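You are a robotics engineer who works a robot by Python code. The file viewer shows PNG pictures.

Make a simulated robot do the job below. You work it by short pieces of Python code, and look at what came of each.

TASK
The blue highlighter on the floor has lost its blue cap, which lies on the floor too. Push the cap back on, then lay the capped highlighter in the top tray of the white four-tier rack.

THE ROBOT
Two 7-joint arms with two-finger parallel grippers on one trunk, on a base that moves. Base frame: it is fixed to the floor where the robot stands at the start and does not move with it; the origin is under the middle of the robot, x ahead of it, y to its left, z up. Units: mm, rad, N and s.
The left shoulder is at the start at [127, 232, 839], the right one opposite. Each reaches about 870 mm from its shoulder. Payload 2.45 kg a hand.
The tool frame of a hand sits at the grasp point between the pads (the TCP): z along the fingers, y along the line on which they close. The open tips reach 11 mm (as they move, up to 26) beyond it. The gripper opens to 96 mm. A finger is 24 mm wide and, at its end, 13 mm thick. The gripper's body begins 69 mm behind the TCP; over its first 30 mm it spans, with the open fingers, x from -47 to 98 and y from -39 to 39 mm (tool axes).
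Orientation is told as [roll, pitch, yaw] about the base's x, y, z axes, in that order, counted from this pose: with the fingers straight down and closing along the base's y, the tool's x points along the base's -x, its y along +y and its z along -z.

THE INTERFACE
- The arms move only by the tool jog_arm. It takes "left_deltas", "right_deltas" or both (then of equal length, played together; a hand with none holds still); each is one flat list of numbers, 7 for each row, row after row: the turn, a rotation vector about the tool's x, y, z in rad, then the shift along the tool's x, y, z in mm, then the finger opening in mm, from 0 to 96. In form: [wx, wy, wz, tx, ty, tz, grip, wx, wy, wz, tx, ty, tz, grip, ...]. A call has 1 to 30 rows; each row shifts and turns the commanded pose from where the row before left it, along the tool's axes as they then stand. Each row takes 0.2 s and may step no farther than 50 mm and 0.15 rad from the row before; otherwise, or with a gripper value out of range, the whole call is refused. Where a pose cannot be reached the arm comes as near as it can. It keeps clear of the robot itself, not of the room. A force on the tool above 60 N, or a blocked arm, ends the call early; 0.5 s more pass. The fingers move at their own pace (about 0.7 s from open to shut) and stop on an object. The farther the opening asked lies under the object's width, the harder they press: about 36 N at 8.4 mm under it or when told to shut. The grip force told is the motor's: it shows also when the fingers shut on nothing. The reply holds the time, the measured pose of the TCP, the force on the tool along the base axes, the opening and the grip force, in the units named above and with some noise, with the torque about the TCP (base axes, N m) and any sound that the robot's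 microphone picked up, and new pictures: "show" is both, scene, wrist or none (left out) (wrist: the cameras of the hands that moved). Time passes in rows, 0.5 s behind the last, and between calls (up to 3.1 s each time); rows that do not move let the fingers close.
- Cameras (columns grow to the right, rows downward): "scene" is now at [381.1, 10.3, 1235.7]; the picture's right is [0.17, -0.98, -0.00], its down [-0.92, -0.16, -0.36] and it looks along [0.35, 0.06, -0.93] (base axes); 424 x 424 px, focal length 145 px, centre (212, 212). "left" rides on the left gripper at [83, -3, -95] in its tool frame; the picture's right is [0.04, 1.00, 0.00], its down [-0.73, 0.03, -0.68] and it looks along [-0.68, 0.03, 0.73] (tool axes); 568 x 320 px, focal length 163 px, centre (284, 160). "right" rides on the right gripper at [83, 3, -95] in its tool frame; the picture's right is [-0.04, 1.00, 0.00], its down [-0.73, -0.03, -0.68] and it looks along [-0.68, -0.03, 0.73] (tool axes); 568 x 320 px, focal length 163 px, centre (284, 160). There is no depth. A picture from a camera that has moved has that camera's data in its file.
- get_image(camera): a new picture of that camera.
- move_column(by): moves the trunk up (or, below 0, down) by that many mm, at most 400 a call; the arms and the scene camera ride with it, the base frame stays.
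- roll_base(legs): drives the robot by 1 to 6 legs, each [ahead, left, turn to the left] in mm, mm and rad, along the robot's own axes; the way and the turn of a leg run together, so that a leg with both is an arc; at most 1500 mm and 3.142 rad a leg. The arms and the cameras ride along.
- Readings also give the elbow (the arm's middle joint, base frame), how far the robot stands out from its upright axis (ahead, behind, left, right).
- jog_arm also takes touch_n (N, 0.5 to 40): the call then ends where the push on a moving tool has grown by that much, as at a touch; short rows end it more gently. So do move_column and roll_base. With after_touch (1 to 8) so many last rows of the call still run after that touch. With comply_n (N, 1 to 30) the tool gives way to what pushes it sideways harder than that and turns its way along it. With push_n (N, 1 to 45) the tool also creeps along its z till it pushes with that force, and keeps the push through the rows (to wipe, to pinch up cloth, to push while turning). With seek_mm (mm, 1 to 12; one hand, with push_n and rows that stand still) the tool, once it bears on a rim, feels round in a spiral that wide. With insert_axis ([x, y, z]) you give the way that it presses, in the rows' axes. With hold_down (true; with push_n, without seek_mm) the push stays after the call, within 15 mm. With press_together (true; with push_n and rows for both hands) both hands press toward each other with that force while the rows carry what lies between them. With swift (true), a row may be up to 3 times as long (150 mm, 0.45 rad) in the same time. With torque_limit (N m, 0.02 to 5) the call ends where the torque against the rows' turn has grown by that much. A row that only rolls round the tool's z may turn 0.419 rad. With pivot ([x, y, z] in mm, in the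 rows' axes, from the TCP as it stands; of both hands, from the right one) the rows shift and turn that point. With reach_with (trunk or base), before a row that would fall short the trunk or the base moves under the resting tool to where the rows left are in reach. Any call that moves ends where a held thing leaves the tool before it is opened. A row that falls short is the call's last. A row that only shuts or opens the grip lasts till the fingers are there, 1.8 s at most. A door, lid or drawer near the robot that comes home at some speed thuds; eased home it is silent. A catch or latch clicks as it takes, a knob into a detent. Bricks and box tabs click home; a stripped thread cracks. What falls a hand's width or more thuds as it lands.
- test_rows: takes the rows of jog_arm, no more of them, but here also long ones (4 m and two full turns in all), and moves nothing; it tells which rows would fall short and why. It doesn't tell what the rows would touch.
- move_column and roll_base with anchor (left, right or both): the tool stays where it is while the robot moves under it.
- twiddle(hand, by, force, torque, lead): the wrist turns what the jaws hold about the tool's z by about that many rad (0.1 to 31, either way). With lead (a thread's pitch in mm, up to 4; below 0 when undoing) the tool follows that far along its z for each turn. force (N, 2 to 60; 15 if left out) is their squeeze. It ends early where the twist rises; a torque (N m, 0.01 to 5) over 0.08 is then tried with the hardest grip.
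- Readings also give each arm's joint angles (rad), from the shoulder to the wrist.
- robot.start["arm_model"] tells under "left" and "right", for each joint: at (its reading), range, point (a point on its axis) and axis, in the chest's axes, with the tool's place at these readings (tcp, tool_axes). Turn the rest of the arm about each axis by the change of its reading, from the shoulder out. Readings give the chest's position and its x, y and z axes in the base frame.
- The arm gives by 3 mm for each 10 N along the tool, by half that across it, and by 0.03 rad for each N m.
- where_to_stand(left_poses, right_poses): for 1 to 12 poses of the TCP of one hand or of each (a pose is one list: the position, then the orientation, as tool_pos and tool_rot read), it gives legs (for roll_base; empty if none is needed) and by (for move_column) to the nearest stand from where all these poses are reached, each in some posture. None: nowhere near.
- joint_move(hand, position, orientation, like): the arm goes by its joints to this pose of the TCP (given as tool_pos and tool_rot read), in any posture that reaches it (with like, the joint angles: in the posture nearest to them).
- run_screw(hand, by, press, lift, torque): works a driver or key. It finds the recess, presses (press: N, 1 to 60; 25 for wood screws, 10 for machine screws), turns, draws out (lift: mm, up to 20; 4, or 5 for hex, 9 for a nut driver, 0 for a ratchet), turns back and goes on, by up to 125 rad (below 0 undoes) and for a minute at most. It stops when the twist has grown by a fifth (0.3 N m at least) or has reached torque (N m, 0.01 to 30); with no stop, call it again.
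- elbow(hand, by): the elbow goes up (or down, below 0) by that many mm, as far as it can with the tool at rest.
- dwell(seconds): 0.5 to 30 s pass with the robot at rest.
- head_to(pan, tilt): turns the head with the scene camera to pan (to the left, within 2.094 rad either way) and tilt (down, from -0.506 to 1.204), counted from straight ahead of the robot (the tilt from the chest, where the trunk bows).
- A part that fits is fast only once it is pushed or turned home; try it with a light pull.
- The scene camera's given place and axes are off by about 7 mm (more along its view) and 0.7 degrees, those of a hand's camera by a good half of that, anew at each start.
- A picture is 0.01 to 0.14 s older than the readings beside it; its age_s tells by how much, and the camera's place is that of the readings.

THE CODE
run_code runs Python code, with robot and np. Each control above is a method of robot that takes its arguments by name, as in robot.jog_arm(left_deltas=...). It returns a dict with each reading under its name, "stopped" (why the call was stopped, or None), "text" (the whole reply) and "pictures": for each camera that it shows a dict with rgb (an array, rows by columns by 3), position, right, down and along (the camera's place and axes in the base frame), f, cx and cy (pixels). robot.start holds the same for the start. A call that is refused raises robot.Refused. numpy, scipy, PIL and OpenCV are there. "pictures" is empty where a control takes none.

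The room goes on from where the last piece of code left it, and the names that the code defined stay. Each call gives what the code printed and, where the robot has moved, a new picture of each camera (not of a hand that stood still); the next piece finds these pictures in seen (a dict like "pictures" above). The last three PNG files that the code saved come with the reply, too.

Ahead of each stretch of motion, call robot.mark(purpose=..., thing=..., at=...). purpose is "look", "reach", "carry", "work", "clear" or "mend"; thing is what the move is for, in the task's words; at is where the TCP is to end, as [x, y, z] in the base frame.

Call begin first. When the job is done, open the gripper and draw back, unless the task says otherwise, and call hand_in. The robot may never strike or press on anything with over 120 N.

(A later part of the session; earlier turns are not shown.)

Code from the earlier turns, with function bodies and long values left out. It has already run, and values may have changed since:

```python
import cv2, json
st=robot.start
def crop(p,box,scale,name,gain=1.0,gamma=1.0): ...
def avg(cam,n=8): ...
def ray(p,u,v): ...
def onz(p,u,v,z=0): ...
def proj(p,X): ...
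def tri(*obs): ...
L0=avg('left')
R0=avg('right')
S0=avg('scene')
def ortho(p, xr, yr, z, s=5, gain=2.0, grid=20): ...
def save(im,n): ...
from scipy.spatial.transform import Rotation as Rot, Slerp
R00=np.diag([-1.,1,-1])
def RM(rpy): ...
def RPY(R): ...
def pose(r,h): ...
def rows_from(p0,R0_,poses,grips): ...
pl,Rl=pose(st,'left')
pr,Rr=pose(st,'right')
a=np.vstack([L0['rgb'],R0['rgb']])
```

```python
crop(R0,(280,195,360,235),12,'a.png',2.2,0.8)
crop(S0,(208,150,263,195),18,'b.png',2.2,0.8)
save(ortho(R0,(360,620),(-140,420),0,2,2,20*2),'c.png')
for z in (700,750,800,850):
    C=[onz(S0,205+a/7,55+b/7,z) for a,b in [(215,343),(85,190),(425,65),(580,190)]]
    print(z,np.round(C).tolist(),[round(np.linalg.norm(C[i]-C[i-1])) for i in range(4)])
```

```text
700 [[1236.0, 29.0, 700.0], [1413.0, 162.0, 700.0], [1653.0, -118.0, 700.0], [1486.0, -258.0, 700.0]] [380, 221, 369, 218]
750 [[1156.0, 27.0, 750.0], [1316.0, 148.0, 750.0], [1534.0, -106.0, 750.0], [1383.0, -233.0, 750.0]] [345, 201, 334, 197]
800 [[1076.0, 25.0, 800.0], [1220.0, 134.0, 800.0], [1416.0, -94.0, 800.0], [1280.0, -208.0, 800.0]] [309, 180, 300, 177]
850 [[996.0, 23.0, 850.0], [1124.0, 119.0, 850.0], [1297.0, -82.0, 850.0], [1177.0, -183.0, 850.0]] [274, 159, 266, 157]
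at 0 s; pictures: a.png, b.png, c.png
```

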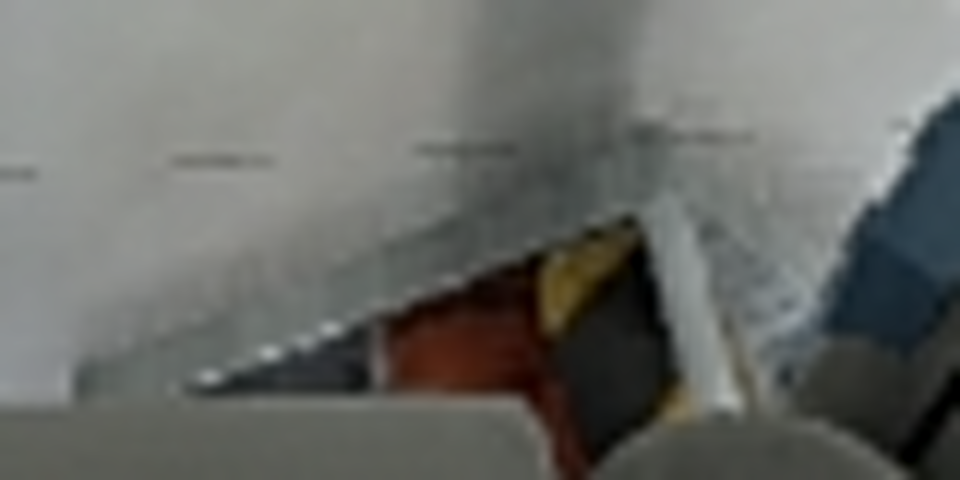

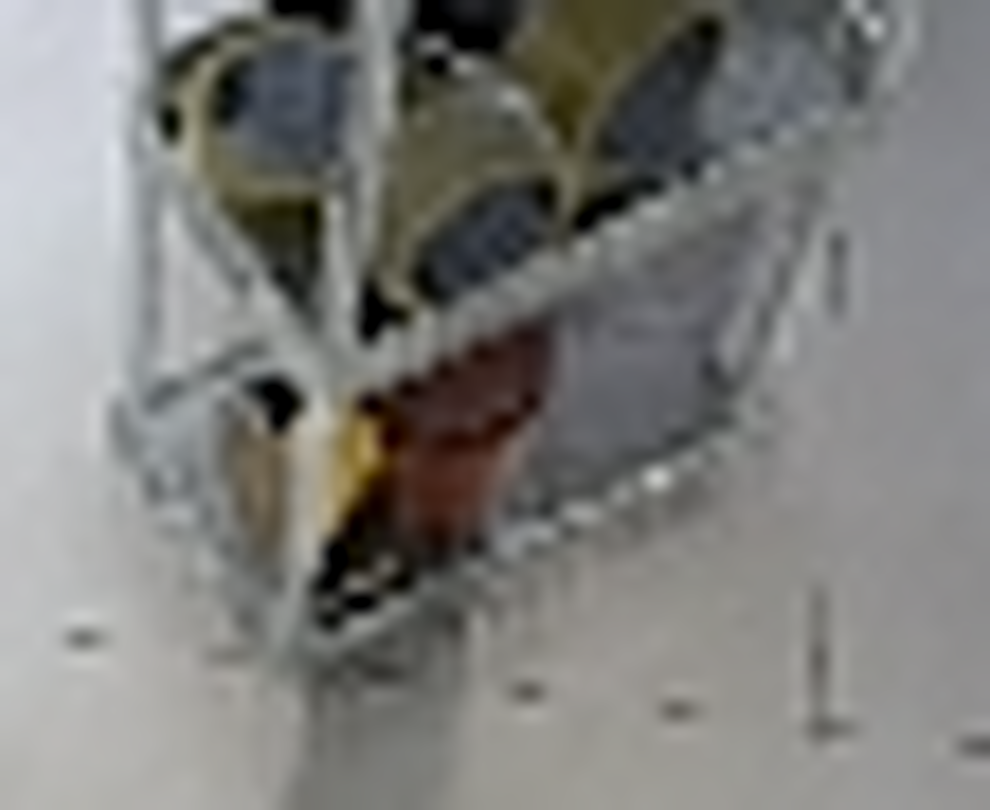

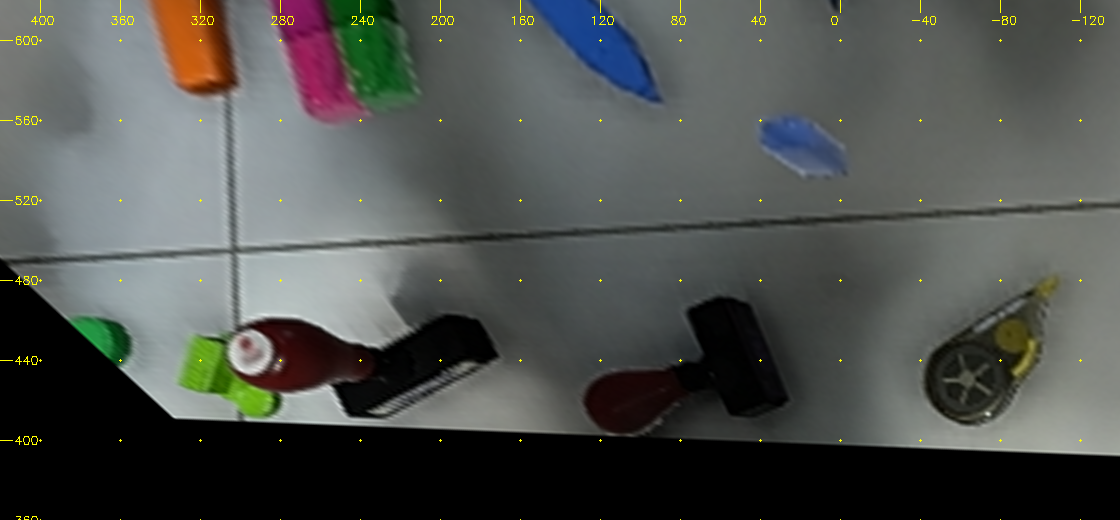

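```python
robot.mark(purpose="look",thing="floor behind the robot",at=[485,-188,321])
r=robot.head_to(pan=2.0,tilt=0.9)
print(r['text'])
S1=avg('scene',5)
crop(S1,(0,0,424,424),2.4,'a.png',1.3,0.8)
save(ortho(S1,(-1200,900),(-700,1300),0,0.45,1.4,200),'b.png')
```

```text
time_s: 2.2
left_tool_pos: [544.7, 292.7, 317.1]
left_tool_rot: [0.001, 0.001, 0.0]
left_wrist_force: [-0.6, -0.8, -0.2]
left_moment: [-0.03, 0.0, -0.01]
left_gripper_width: 96.0
left_grip_force: 0.0
left_joint angles: [0.75, 0.213, -0.066, 1.52, 0.223, -1.702, 0.054]
left_elbow: [223.5, 304.3, 515.6]
right_tool_pos: [485.3, -188.3, 321.3]
right_tool_rot: [-0.001, 0.001, 0.0]
right_wrist_force: [-0.3, -0.1, -0.4]
right_moment: [-0.02, 0.01, 0.0]
right_gripper_width: 95.9
right_grip_force: 0.1
right_joint angles: [0.881, 0.562, -0.817, 1.744, 0.618, -1.56, 0.775]
right_elbow: [242.9, -397.8, 558.5]
trunk travel left (down, up): [-16.0, 551.0]
robot x, y, heading: [-2.8, 0.3, -0.002]
stands out: [591.0, 275.0, 362.0, 478.0]
chest position: [115.3, -0.1, 846.8]
chest axes: [[0.8488, 0.0, -0.5288], [0.0, 1.0, 0.0], [0.5288, 0.0, 0.8488]]
head pan, tilt: [2.0, 0.902]
at 2 s; pictures: scene, a.png, b.png
```

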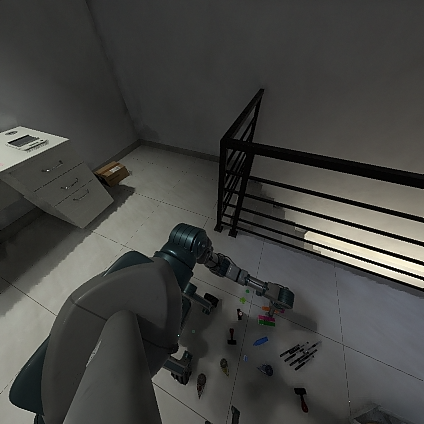

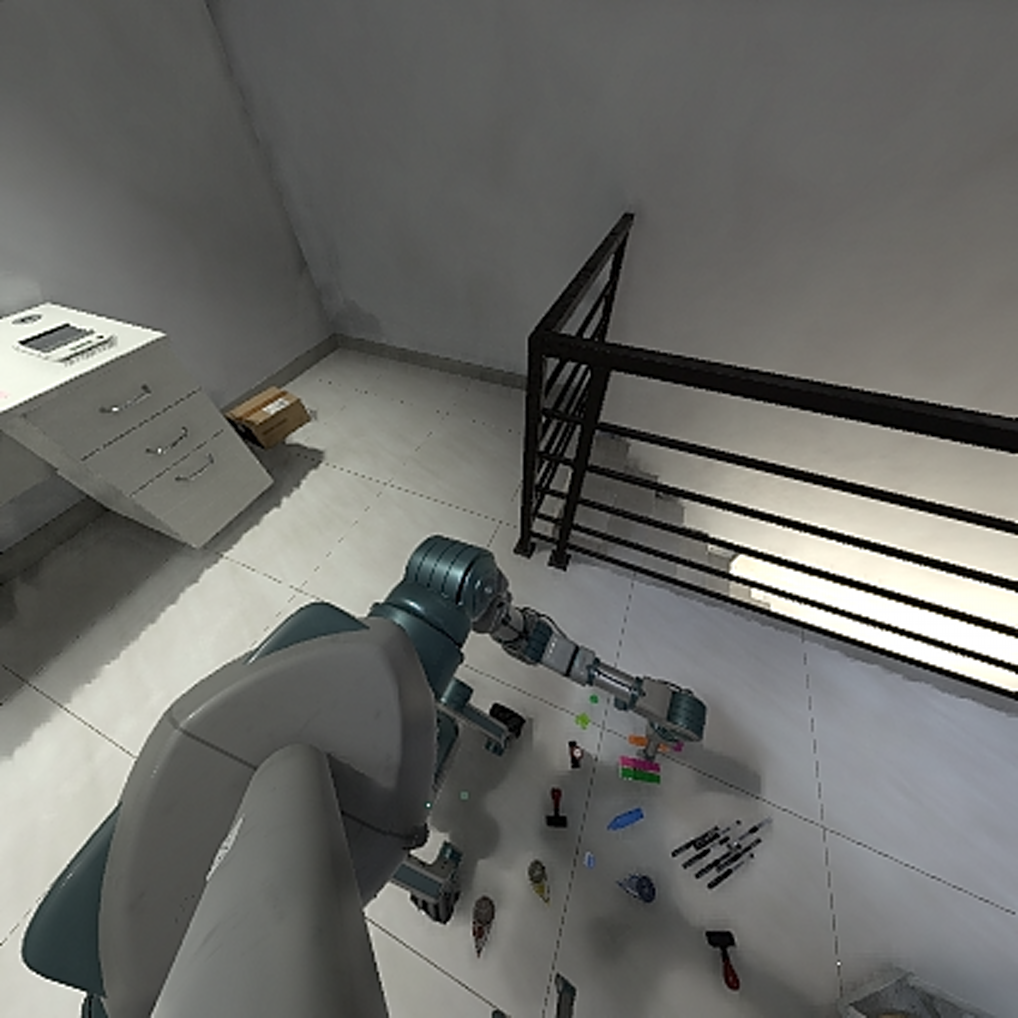

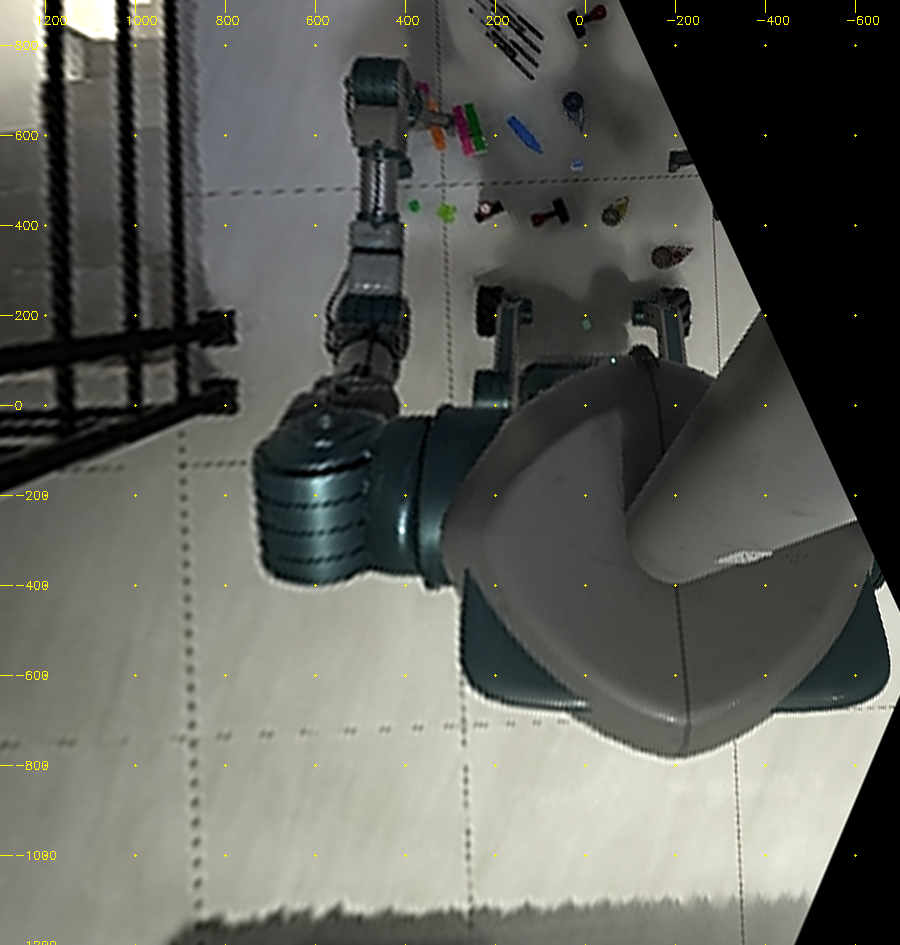

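```python
robot.mark(purpose="reach",thing="blue cap",at=[542,10,45])
r=robot.head_to(pan=0.0,tilt=1.0)
r=robot.move_column(by=-16)
print(r['text'])
AM=st['arm_model']
def fk(h,q,cp=None,cA=None):
    m=AM[h];T=np.eye(4);pts=[]
    for i in range(7):
        a=np.array(m['axis'][i]);a=a/np.linalg.norm(a);p=np.array(m['point'][i])
        pts.append(T[:3,:3]@p+T[:3,3])
        R=Rot.from_rotvec(a*(q[i]-m['at'][i])).as_matrix()
        Ti=np.eye(4);Ti[:3,:3]=R;Ti[:3,3]=p-R@p;T=T@Ti
    p=T[:3,:3]@np.array(m['tcp'])+T[:3,3];R=T[:3,:3]@np.array(m['tool_axes']).T
    pts=np.array(pts)
    if cp is not None: p=cp+cA@p;R=cA@R;pts=cp+pts@cA.T
    return p,R,pts
def chest(r): return np.array(r['chest position']),np.array(r['chest axes']).T
for h in('left','right'):
    p,R,pts=fk(h,r[h+'_joint angles'],*chest(r));print(h,p,RPY(R),pts[1],pts[5])
for e in (0.035,0.1,0.2,0.3,0.4,0.5,0.6,0.8):
    q=list(r['left_joint angles']);q[3]=e;pts=fk('left',q)[2];print(e,np.linalg.norm(pts[5]-pts[1]))
```

```text
time_s: 5.5
left_tool_pos: [544.0, 292.6, 302.9]
left_tool_rot: [0.002, 0.003, 0.0]
left_wrist_force: [0.2, 0.0, -0.2]
left_moment: [0.0, -0.01, 0.0]
left_gripper_width: 96.0
left_grip_force: 0.1
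left_joint angles: [0.775, 0.255, -0.106, 1.55, 0.269, -1.703, 0.099]
left_elbow: [220.4, 314.9, 500.8]
right_tool_pos: [486.4, -188.2, 306.4]
right_tool_rot: [-0.002, 0.002, 0.0]
right_wrist_force: [0.6, 0.4, 0.8]
right_moment: [0.02, 0.02, 0.01]
right_gripper_width: 95.9
right_grip_force: 0.1
right_joint angles: [0.777, 0.438, -0.599, 1.768, 0.466, -1.663, 0.625]
right_elbow: [218.2, -362.1, 512.3]
trunk travel left (down, up): [0.0, 567.0]
robot x, y, heading: [-2.8, 0.3, -0.002]
stands out: [591.0, 275.0, 377.0, 440.0]
chest position: [122.5, -0.3, 830.7]
chest axes: [[0.8274, -0.0001, -0.5616], [0.0, 1.0, -0.0002], [0.5616, 0.0001, 0.8274]]
head pan, tilt: [0.002, 1.002]
left [543.02  292.869 307.633] [ 0.002 -0.005  0.001] [133.88  232.098 821.6  ] [541.932 292.463 514.265]
right [ 483.972 -187.489  310.188] [-0.    -0.003  0.001] [ 133.88  -232.702  821.693] [ 483.247 -187.481  516.823]
0.035 660.9055417119746
0.1 662.1601982734586
0.2 662.7267634331254
0.3 661.6394524947527
0.4 658.9009960087508
0.5 654.5182714043208
0.6 648.5022867158139
0.8 631.6350567754947
at 5 s; pictures: scene, right, left
```

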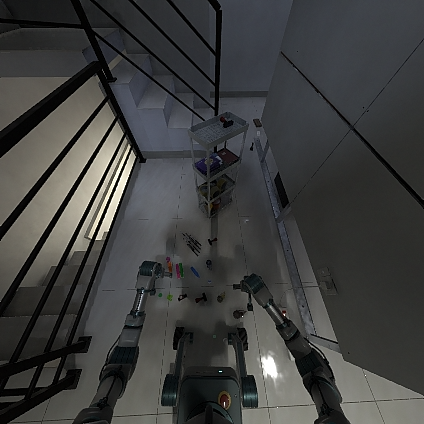

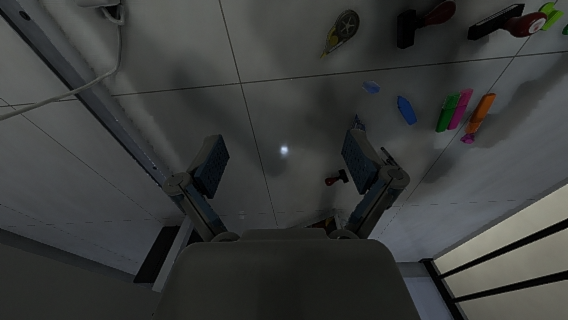

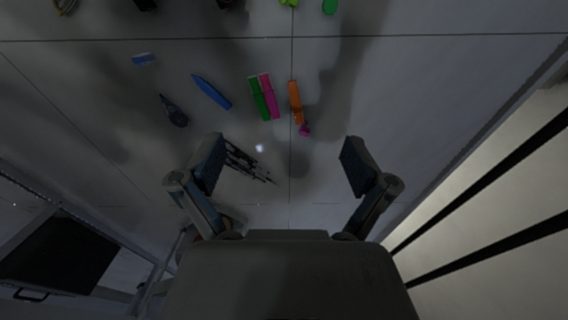

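```python
cur=r
S2=avg('scene',6)
pl,Rl=pose(cur,'left');pr,Rr=pose(cur,'right')
def tr(h,poses,g=60):
    p,R=pose(cur,h)
    return robot.test_rows(**{h+'_deltas':rows_from(p,R,[(np.array(a,float),b) for a,b in poses],[g]*len(poses))})['text']
for d in (270,290,305,320,335):
    for lean in (0,0.2,0.35):
        print(d,lean,tr('right',[([134+d,-232+40,140],RM([0,-lean,0])),([134+d,-232+40,40],RM([0,-lean,0]))])[:150])
```

```text
270 0 every row is in reach
270 0.2 every row is in reach
270 0.35 every row is in reach
290 0 every row is in reach
290 0.2 every row is in reach
290 0.35 every row is in reach
305 0 every row is in reach
305 0.2 every row is in reach
305 0.35 every row is in reach
320 0 every row is in reach
320 0.2 every row is in reach
320 0.35 every row is in reach
335 0 right hand would fall short: row 2 (row 2: the arm is stretched; short by 5.0 mm and 0.0 rad; no clear posture reaches the last pose from here; it doe
335 0.2 every row is in reach
335 0.35 every row is in reach
at 5 s; pictures: scene
```

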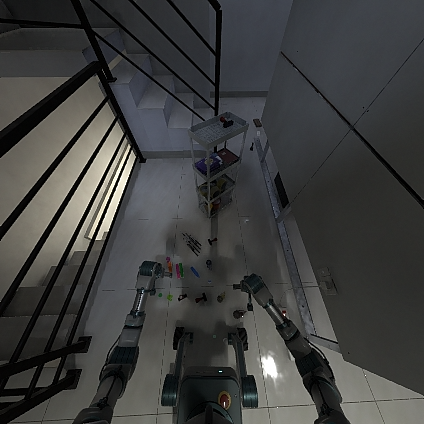

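```python
save(ortho(S2,(100,720),(-320,480),10,1.5,1.7,50),'a.png')
save(ortho(S1,(100,720),(-320,480),10,1.5,1.7,50),'b.png')
print(S2['position'],S1['position'])
```

```text
[ 418.5    0.4 1224.2] [ 289.7   73.3 1257.2]
at 5 s; pictures: a.png, b.png
```

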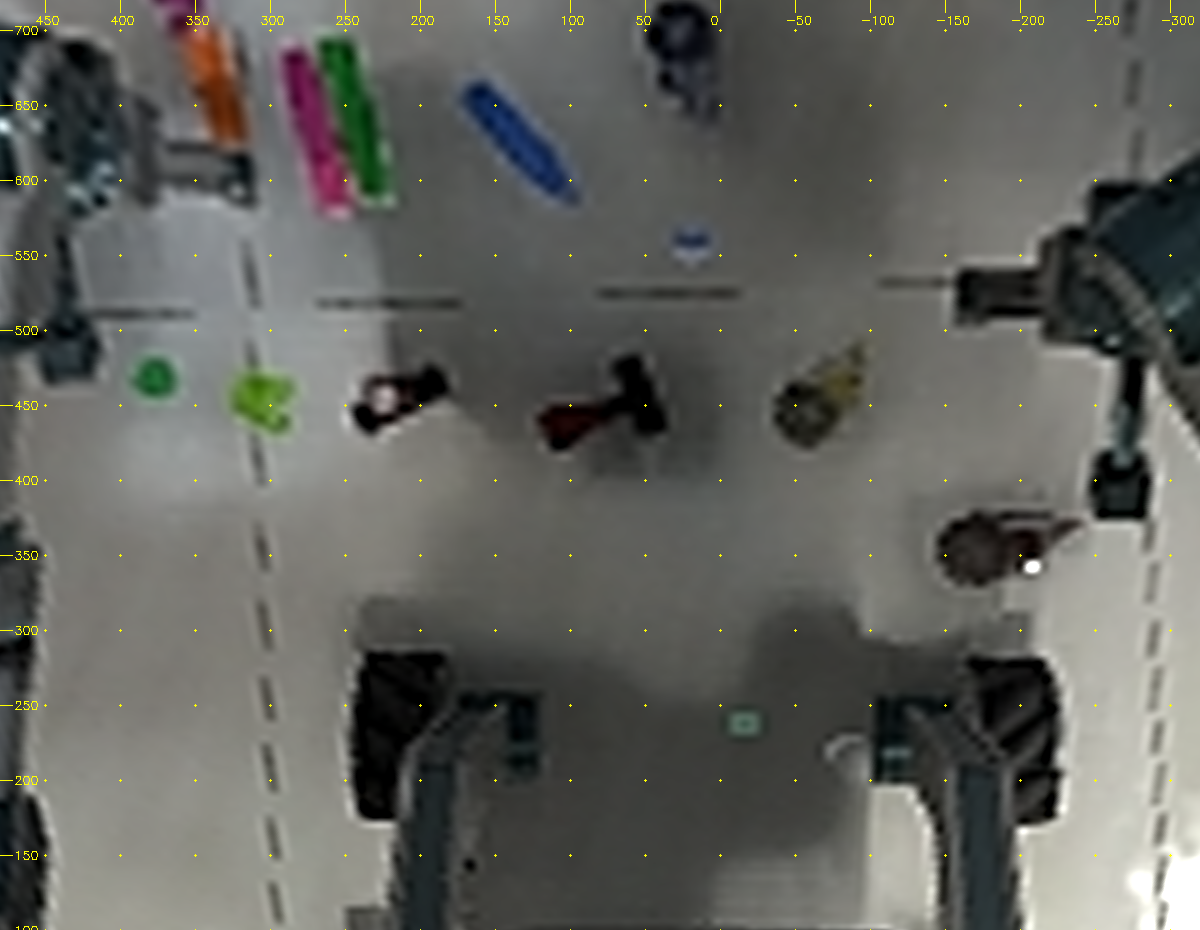

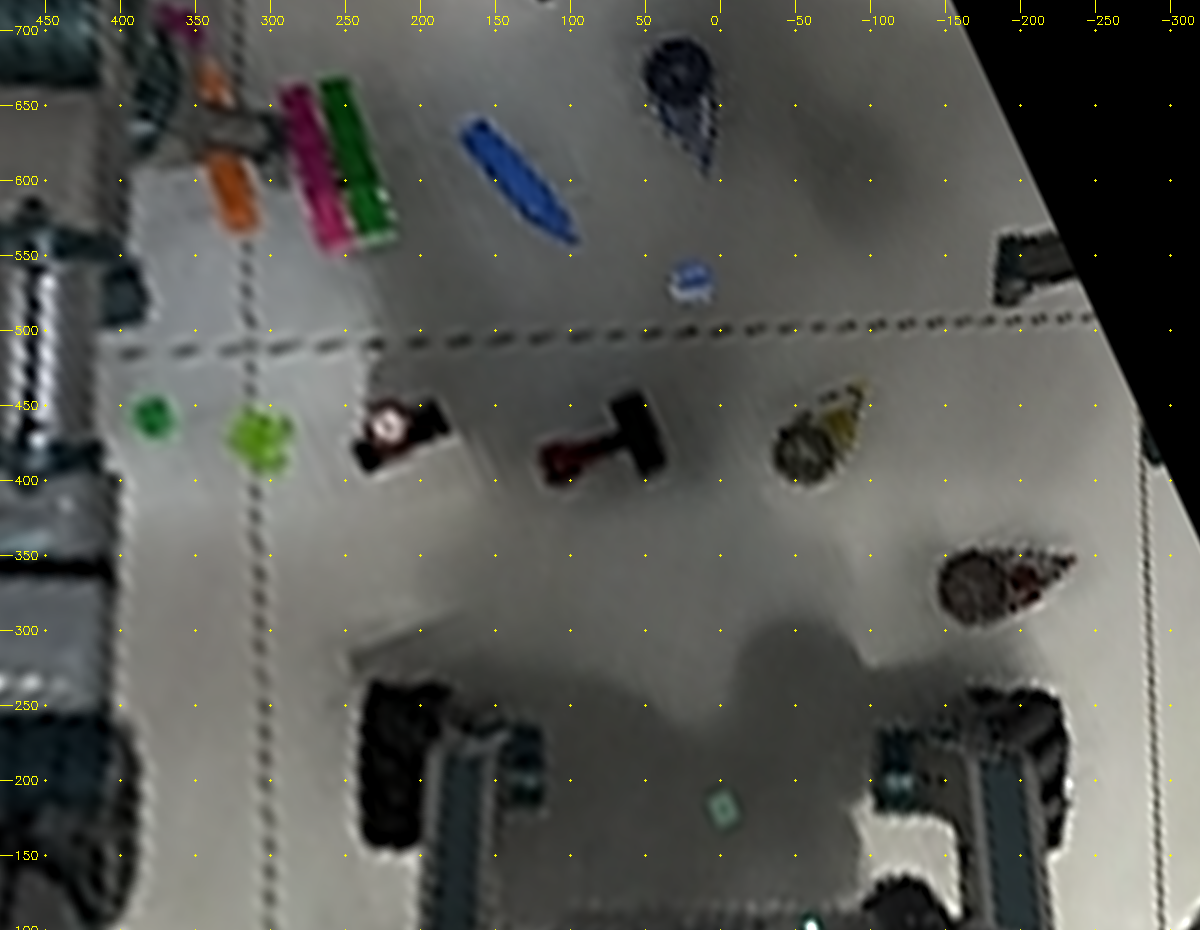

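```python
robot.mark(purpose="reach",thing="blue cap",at=[542,10,40])
cur=robot.roll_base(legs=[[12,100,0],[93,98,0]])
print(cur['text'])
S3=avg('scene',6);R3=avg('right',8);L3=avg('left',6)
save(ortho(S3,(100,720),(-320,480),10,1.3,1.7,50),'a.png')
uv=proj(R3,[542,10,20]).astype(int);print(uv)
crop(R3,(uv[0]-20,max(0,uv[1]-20),uv[0]+20,uv[1]+20),20,'b.png',2.2)
```

```text
time_s: 8.0
left_tool_pos: [650.1, 488.4, 301.4]
left_tool_rot: [0.001, 0.003, -0.002]
left_wrist_force: [-0.1, 0.0, 0.1]
left_moment: [-0.02, 0.03, -0.01]
left_gripper_width: 96.0
left_grip_force: 0.0
left_joint angles: [0.775, 0.255, -0.106, 1.546, 0.271, -1.702, 0.098]
left_elbow: [330.8, 512.2, 497.5]
right_tool_pos: [590.6, 8.8, 306.4]
right_tool_rot: [-0.004, 0.004, -0.005]
right_wrist_force: [-0.3, 0.0, -0.6]
right_moment: [-0.05, 0.01, -0.01]
right_gripper_width: 95.9
right_grip_force: 0.1
right_joint angles: [0.778, 0.438, -0.6, 1.768, 0.464, -1.663, 0.627]
right_elbow: [321.5, -165.6, 515.4]
trunk travel left (down, up): [0.0, 567.0]
robot x, y, heading: [108.3, 198.7, -0.006]
stands out: [591.0, 296.0, 377.0, 440.0]
chest position: [227.3, 196.6, 831.2]
chest axes: [[0.8274, -0.0028, -0.5616], [0.0031, 1.0, -0.0003], [0.5616, -0.0015, 0.8274]]
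head pan, tilt: [0.002, 1.002]
[284  35]
at 8 s; pictures: scene, right, left, a.png, b.png
```

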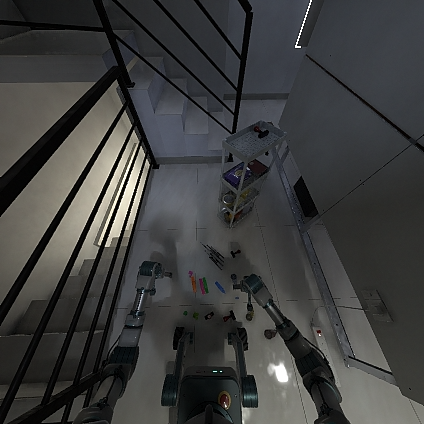

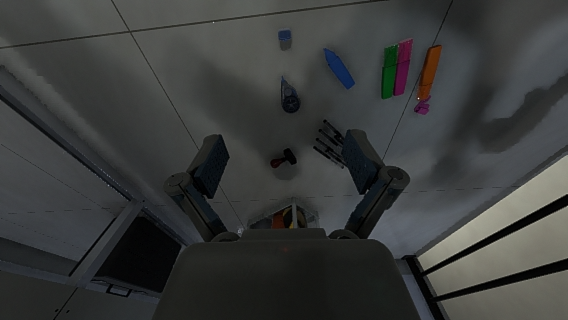

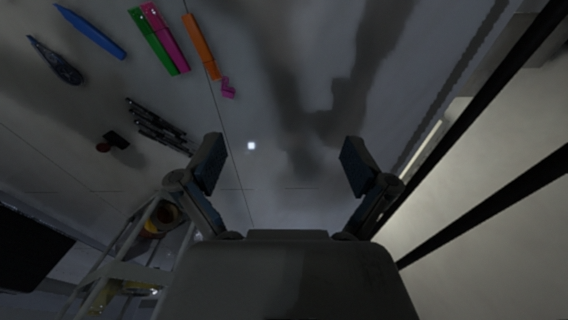

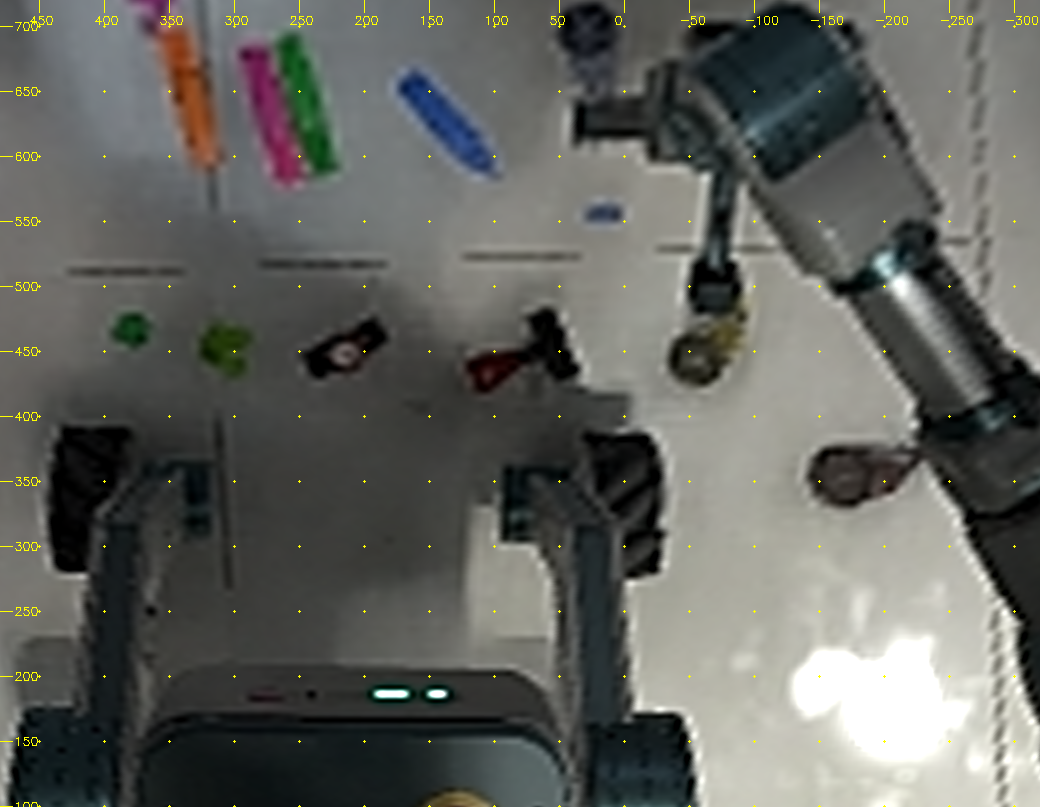

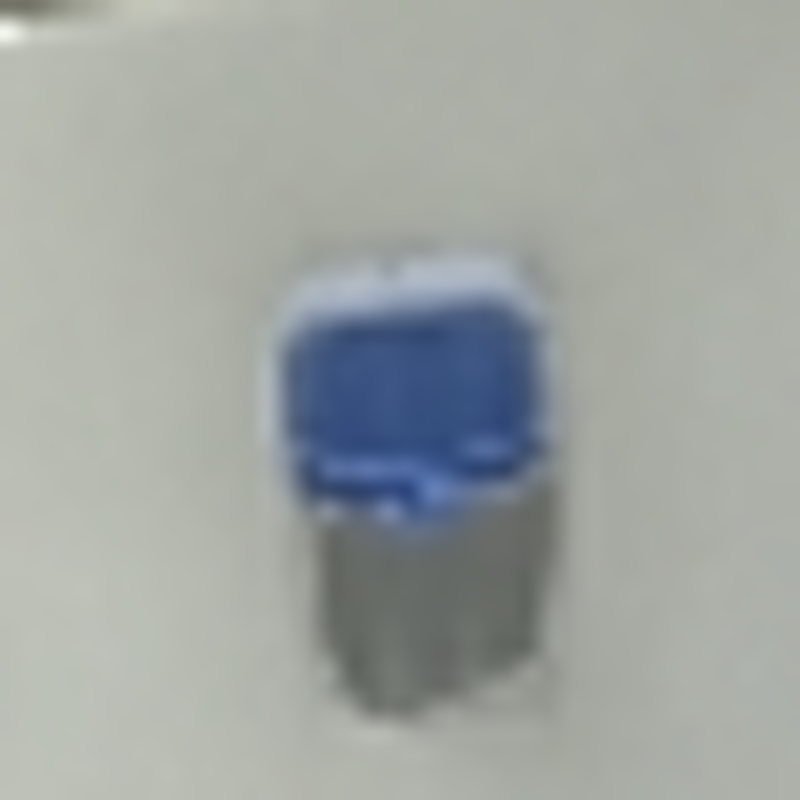

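```python
def path(p0,R0_,wps,n=None,v=30.,w=0.10,ease=True):
    # waypoints [(p,R)], smooth polyline, eased ends
    Ps=[np.array(p0,float)]+[np.array(a,float) for a,b in wps];Rs=[R0_]+[b for a,b in wps]
    c=[max(np.linalg.norm(Ps[i+1]-Ps[i])/v,np.linalg.norm(Rot.from_matrix(Rs[i].T@Rs[i+1]).as_rotvec())/w,1e-3) for i in range(len(wps))]
    s=np.r_[0,np.cumsum(c)]
    if n is None: n=max(2,int(np.ceil(s[-1]))+(1 if ease else 0))
    wt=np.ones(n)
    if ease and n>=4: wt[0]=wt[-1]=0.5
    t=np.clip(np.cumsum(wt)/wt.sum()*s[-1],0,s[-1])
    sl=Slerp(s,Rot.from_matrix(np.array(Rs)))
    from scipy.interpolate import PchipInterpolator
    f=PchipInterpolator(s,np.array(Ps))
    return [(f(x),sl(x).as_matrix()) for x in t]
GR={'left':96.,'right':96.}
def plan(left=None,right=None,gl=None,gr=None,n=None,v=30.,w=0.10,hold=0):
    W={h:x for h,x in(('left',left),('right',right)) if x is not None};G={'left':gl,'right':gr}
    if n is None: n=max(len(path(*pose(cur,h),x,None,v,w)) for h,x in W.items())
    kw={}
    for h,x in W.items():
        ps=path(*pose(cur,h),x,n,v,w);ps+=[ps[-1]]*hold
        g=GR[h] if G[h] is None else G[h]
        kw[h+'_deltas']=rows_from(*pose(cur,h),ps,[g]*len(ps))
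    return kw
def brief(r,hs=('left','right')):
    print('t',r['time_s'],'stopped:',r['stopped'])
    for h in hs:
        print(h,r[h+'_tool_pos'],r[h+'_tool_rot'],'F',r[h+'_wrist_force'],'M',r[h+'_moment'],'w',r[h+'_gripper_width'],r[h+'_grip_force'],'q',r[h+'_joint angles'])
    known=set(st.keys())
    for k in r:
        if k not in known: print(k,r[k])
    print('base',r['robot x, y, heading'],'chest',r['chest position'])
def go(kw,**opt):
    global cur
    cur=robot.jog_arm(**kw,**opt)
    for h in('left','right'):
        if h+'_deltas' in kw: GR[h]=kw[h+'_deltas'][-1]
    brief(cur);return cur
save(ortho(R3,(515,575),(-20,40),38,14,2,10),'b.png')
kw=plan(right=[([541,10,95],RM([0,0,0.1]))],gr=52)
print(robot.test_rows(**kw)['text'])
robot.mark(purpose="reach",thing="blue cap",at=[542,10,40])
go(kw)
R4=avg('right',8)
uv=proj(R4,[542,10,20]).astype(int);print(uv)
crop(R4,(uv[0]-70,max(0,uv[1]-40),uv[0]+70,uv[1]+100),7,'a.png',2.2)
```

```text
every row is in reach
t 10.9 stopped: None
left [650.1, 487.9, 301.4] [0.0, 0.003, -0.003] F [0.5, 0.7, -0.3] M [0.01, 0.02, -0.02] w 96.0 0.1 q [0.775, 0.255, -0.106, 1.546, 0.271, -1.702, 0.098]
right [541.1, 10.2, 96.1] [0.002, 0.001, 0.103] F [0.9, -0.1, 0.3] M [0.02, 0.02, 0.01] w 52.4 0.1 q [0.738, 0.265, -0.712, 1.068, 0.346, -1.031, 0.414]
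right joints allow a turn about the tool's z of [3.316, -4.363]
base [108.2, 198.4, -0.006] chest [227.1, 196.3, 831.2]
[282 110]
at 11 s; pictures: scene, right, b.png, a.png
```

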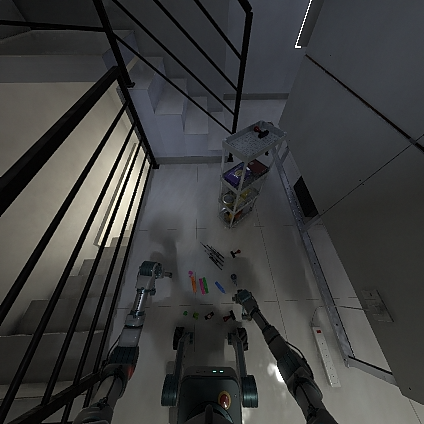

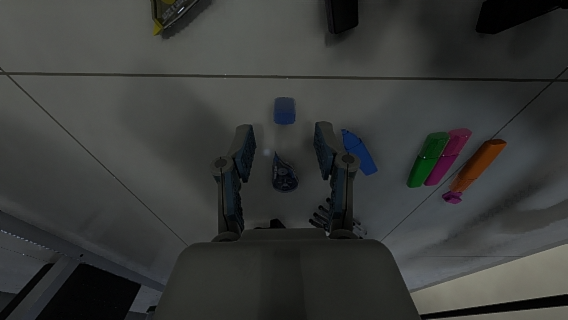

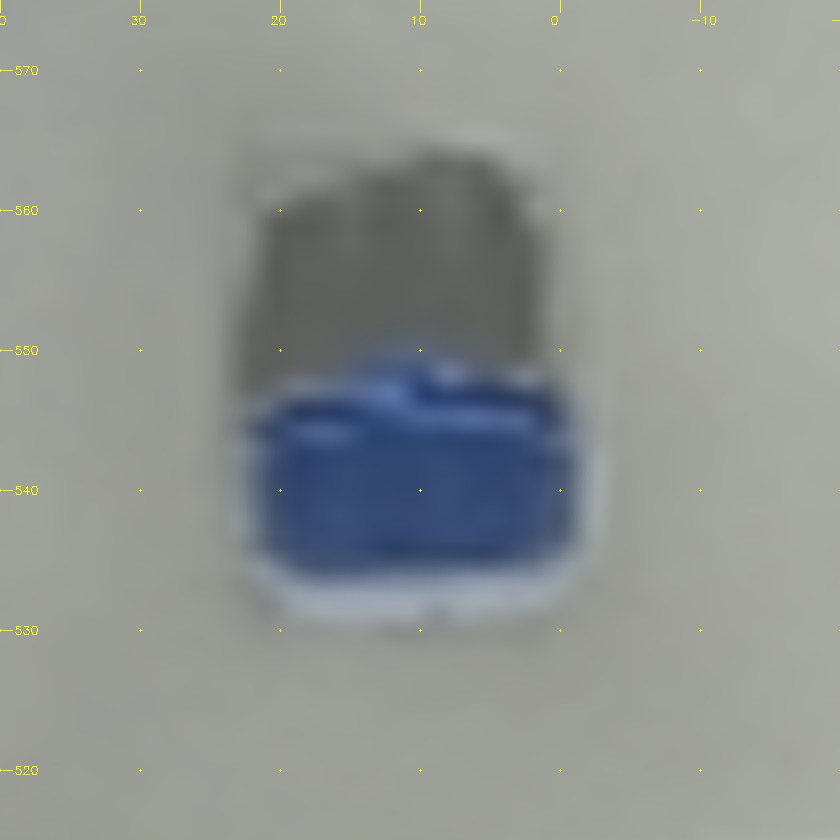

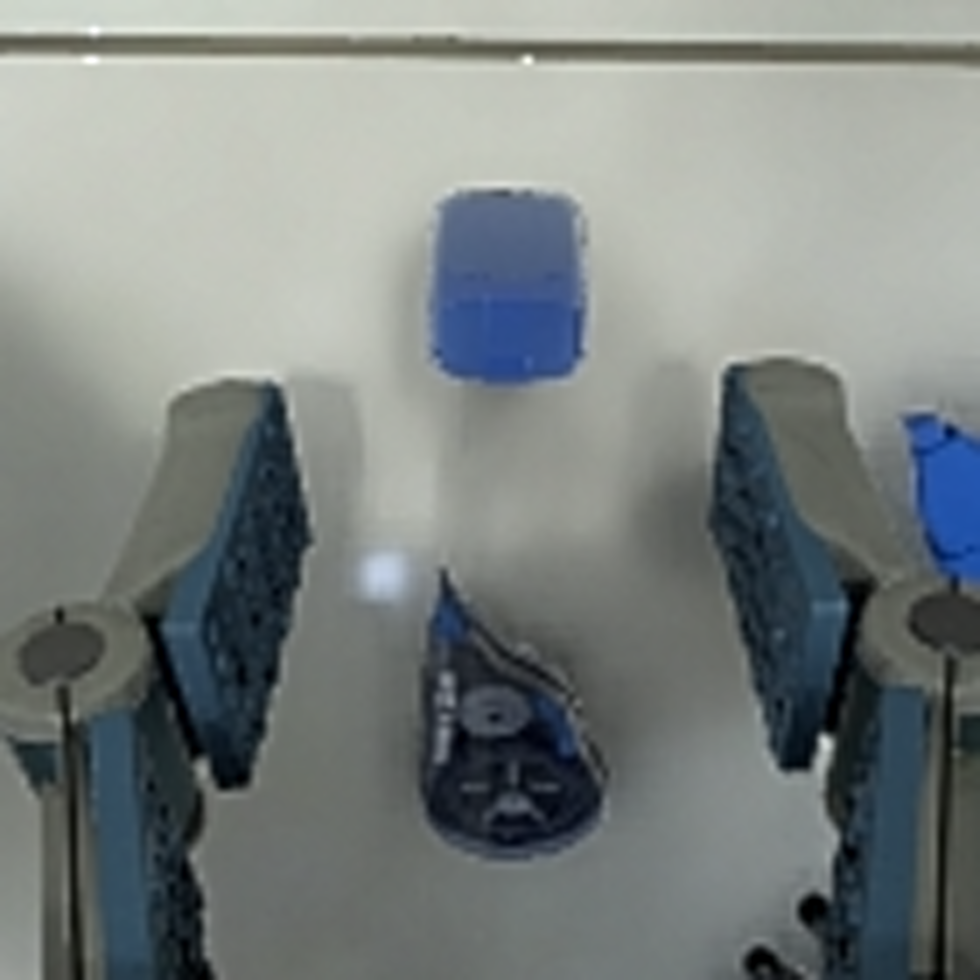

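```python
C4=cur
save(np.hstack([ortho(R4,(510,580),(-15,35),38,12,2,10),ortho(R4,(510,580),(-15,35),0,12,2,10)]),'b.png')
def cropg(p,box,scale,name,gain=2.,gamma=1.,pts=None,step=10,lines=None):
    x0,y0,x1,y1=box
    c=np.clip(p['rgb'][y0:y1,x0:x1].astype(np.float32)/255*gain,0,1)**gamma
    c=np.ascontiguousarray((np.clip(cv2.resize(c,None,fx=scale,fy=scale,interpolation=cv2.INTER_CUBIC),0,1)*255).astype(np.uint8))
    for x in range(-(-x0//step)*step,x1,step):
        X=int((x-x0)*scale);cv2.line(c,(X,0),(X,8),(255,255,0),1);cv2.putText(c,str(x),(X-10,20),0,0.4,(255,255,0),1)
    for y in range(-(-y0//step)*step,y1,step):
        Y=int((y-y0)*scale);cv2.line(c,(0,Y),(8,Y),(255,255,0),1);cv2.putText(c,str(y),(10,Y+4),0,0.4,(255,255,0),1)
    if pts is not None:
        for u,v in np.reshape(pts,(-1,2)): cv2.circle(c,(int((u-x0)*scale),int((v-y0)*scale)),2,(255,0,0),-1)
    if lines is not None:
        for l,col in lines: cv2.polylines(c,[np.round((np.array(l)-[x0,y0])*scale).astype(np.int32)],False,col,1,cv2.LINE_AA)
    if name: save(c,name)
    return c
cropg(R4,(264,90,304,130),22,'a.png',2.2,step=5)
p,R=pose(cur,'right')
pads=[p+R@np.array([x,y,z]) for x in(-12,12) for y in(-26.2,26.2) for z in(-20,23)]
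cropg(R4,(220,110,350,195),9,'c.png',2.5,0.8,pts=proj(R4,pads))
print(R.T@(R4['position']-p),R.T@R4['right'],R.T@R4['down'],R.T@R4['along'])
```

```text
[ 81.883   4.523 -95.409] [-0.039  0.999  0.003] [-0.733 -0.027 -0.679] [-0.679 -0.029  0.734]
at 11 s; pictures: b.png, a.png, c.png
```

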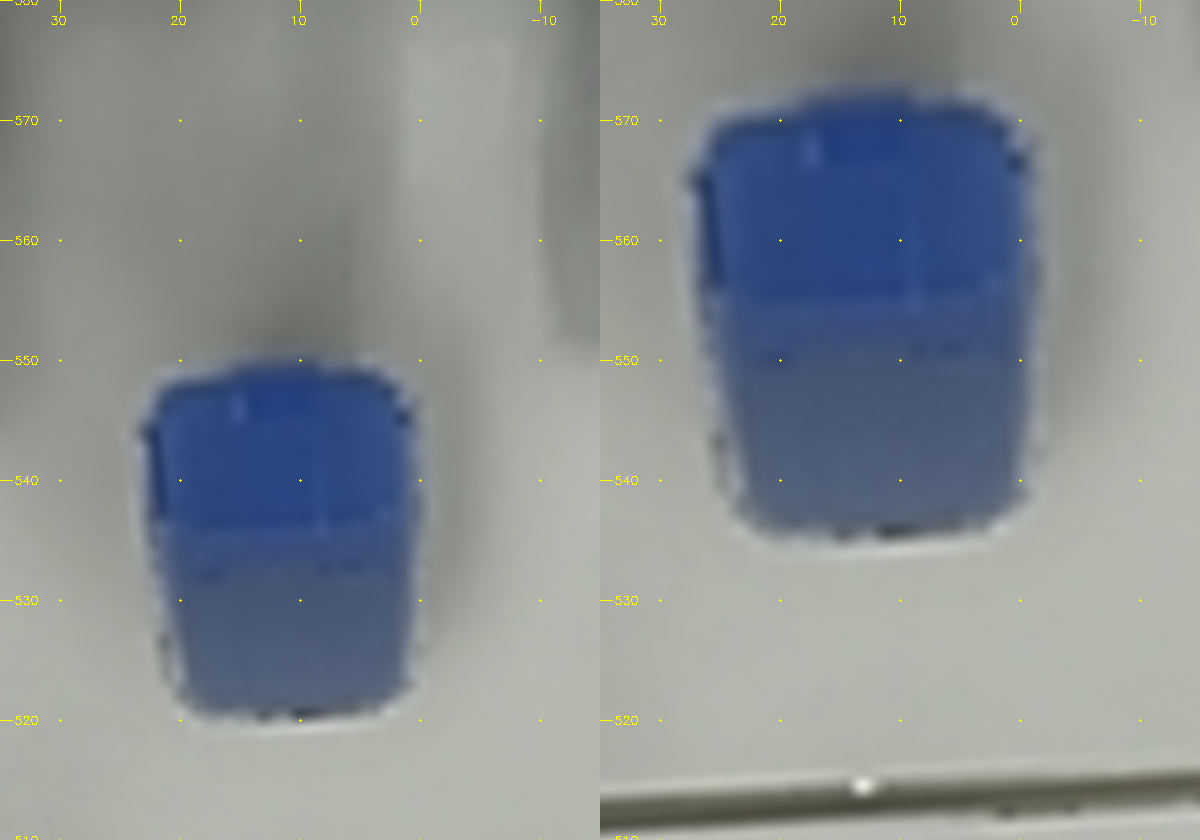

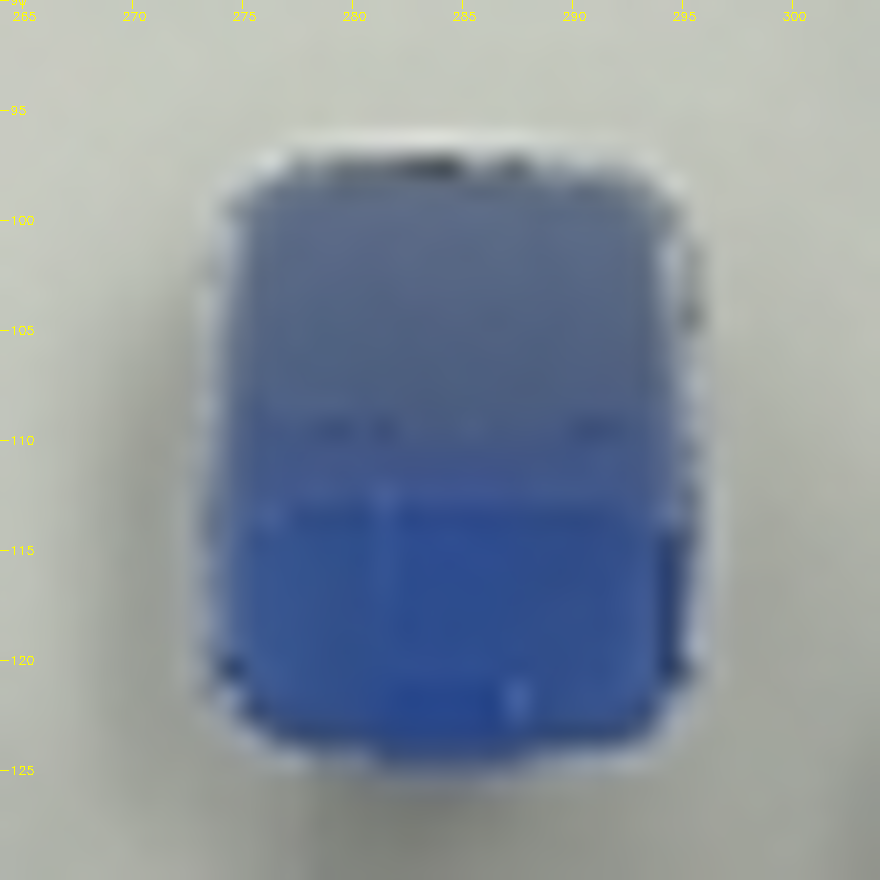

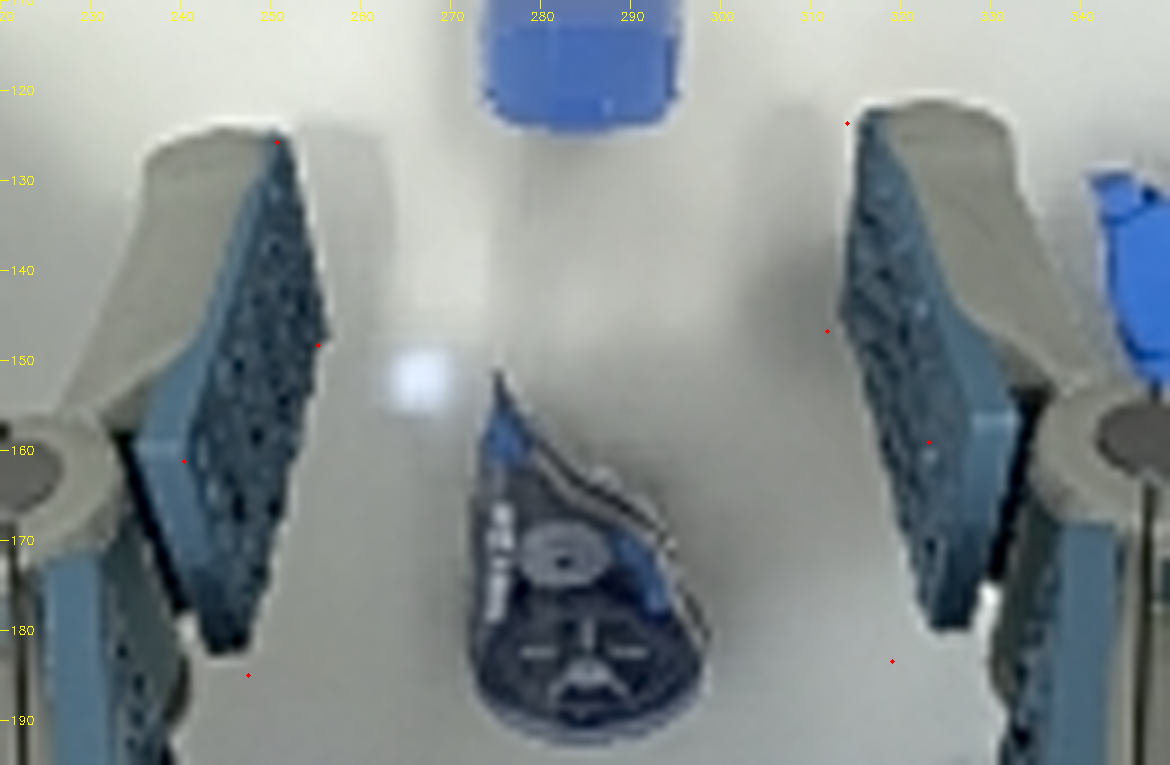

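```python
kw=plan(right=[([541.8,10.6,40],RM([0,0,0.075]))],gr=38,n=5)
kw['right_deltas']+= [0,0,0,0,0,0,30, 0,0,0,0,0,0,24, 0,0,0,0,0,0,18, 0,0,0,0,0,0,13]
print(robot.test_rows(**kw)['text'])
go(kw)
C5=cur;R5=avg('right',8)
cropg(R5,(234,90,334,190),9,'a.png',2.5,0.8)
```

```text
every row is in reach
t 13.8 stopped: None
left [650.1, 488.0, 301.4] [0.0, 0.003, -0.003] F [-0.8, 0.3, -0.7] M [0.01, -0.01, 0.02] w 96.0 0.0 q [0.775, 0.255, -0.106, 1.546, 0.271, -1.702, 0.098]
right [542.4, 10.1, 39.5] [-0.002, -0.005, 0.079] F [1.6, 0.6, 2.1] M [0.04, -0.02, -0.01] w 24.7 35.5 q [0.86, 0.113, -0.705, 0.593, 0.37, -0.756, 0.318]
left_mean force [-0.08, 0.08, 0.03]
right_mean force [0.02, 0.02, 0.59]
right joints allow a turn about the tool's z of [3.142, -3.665]
base [108.2, 198.4, -0.006] chest [227.1, 196.6, 831.2]
at 14 s; pictures: scene, right, a.png
```

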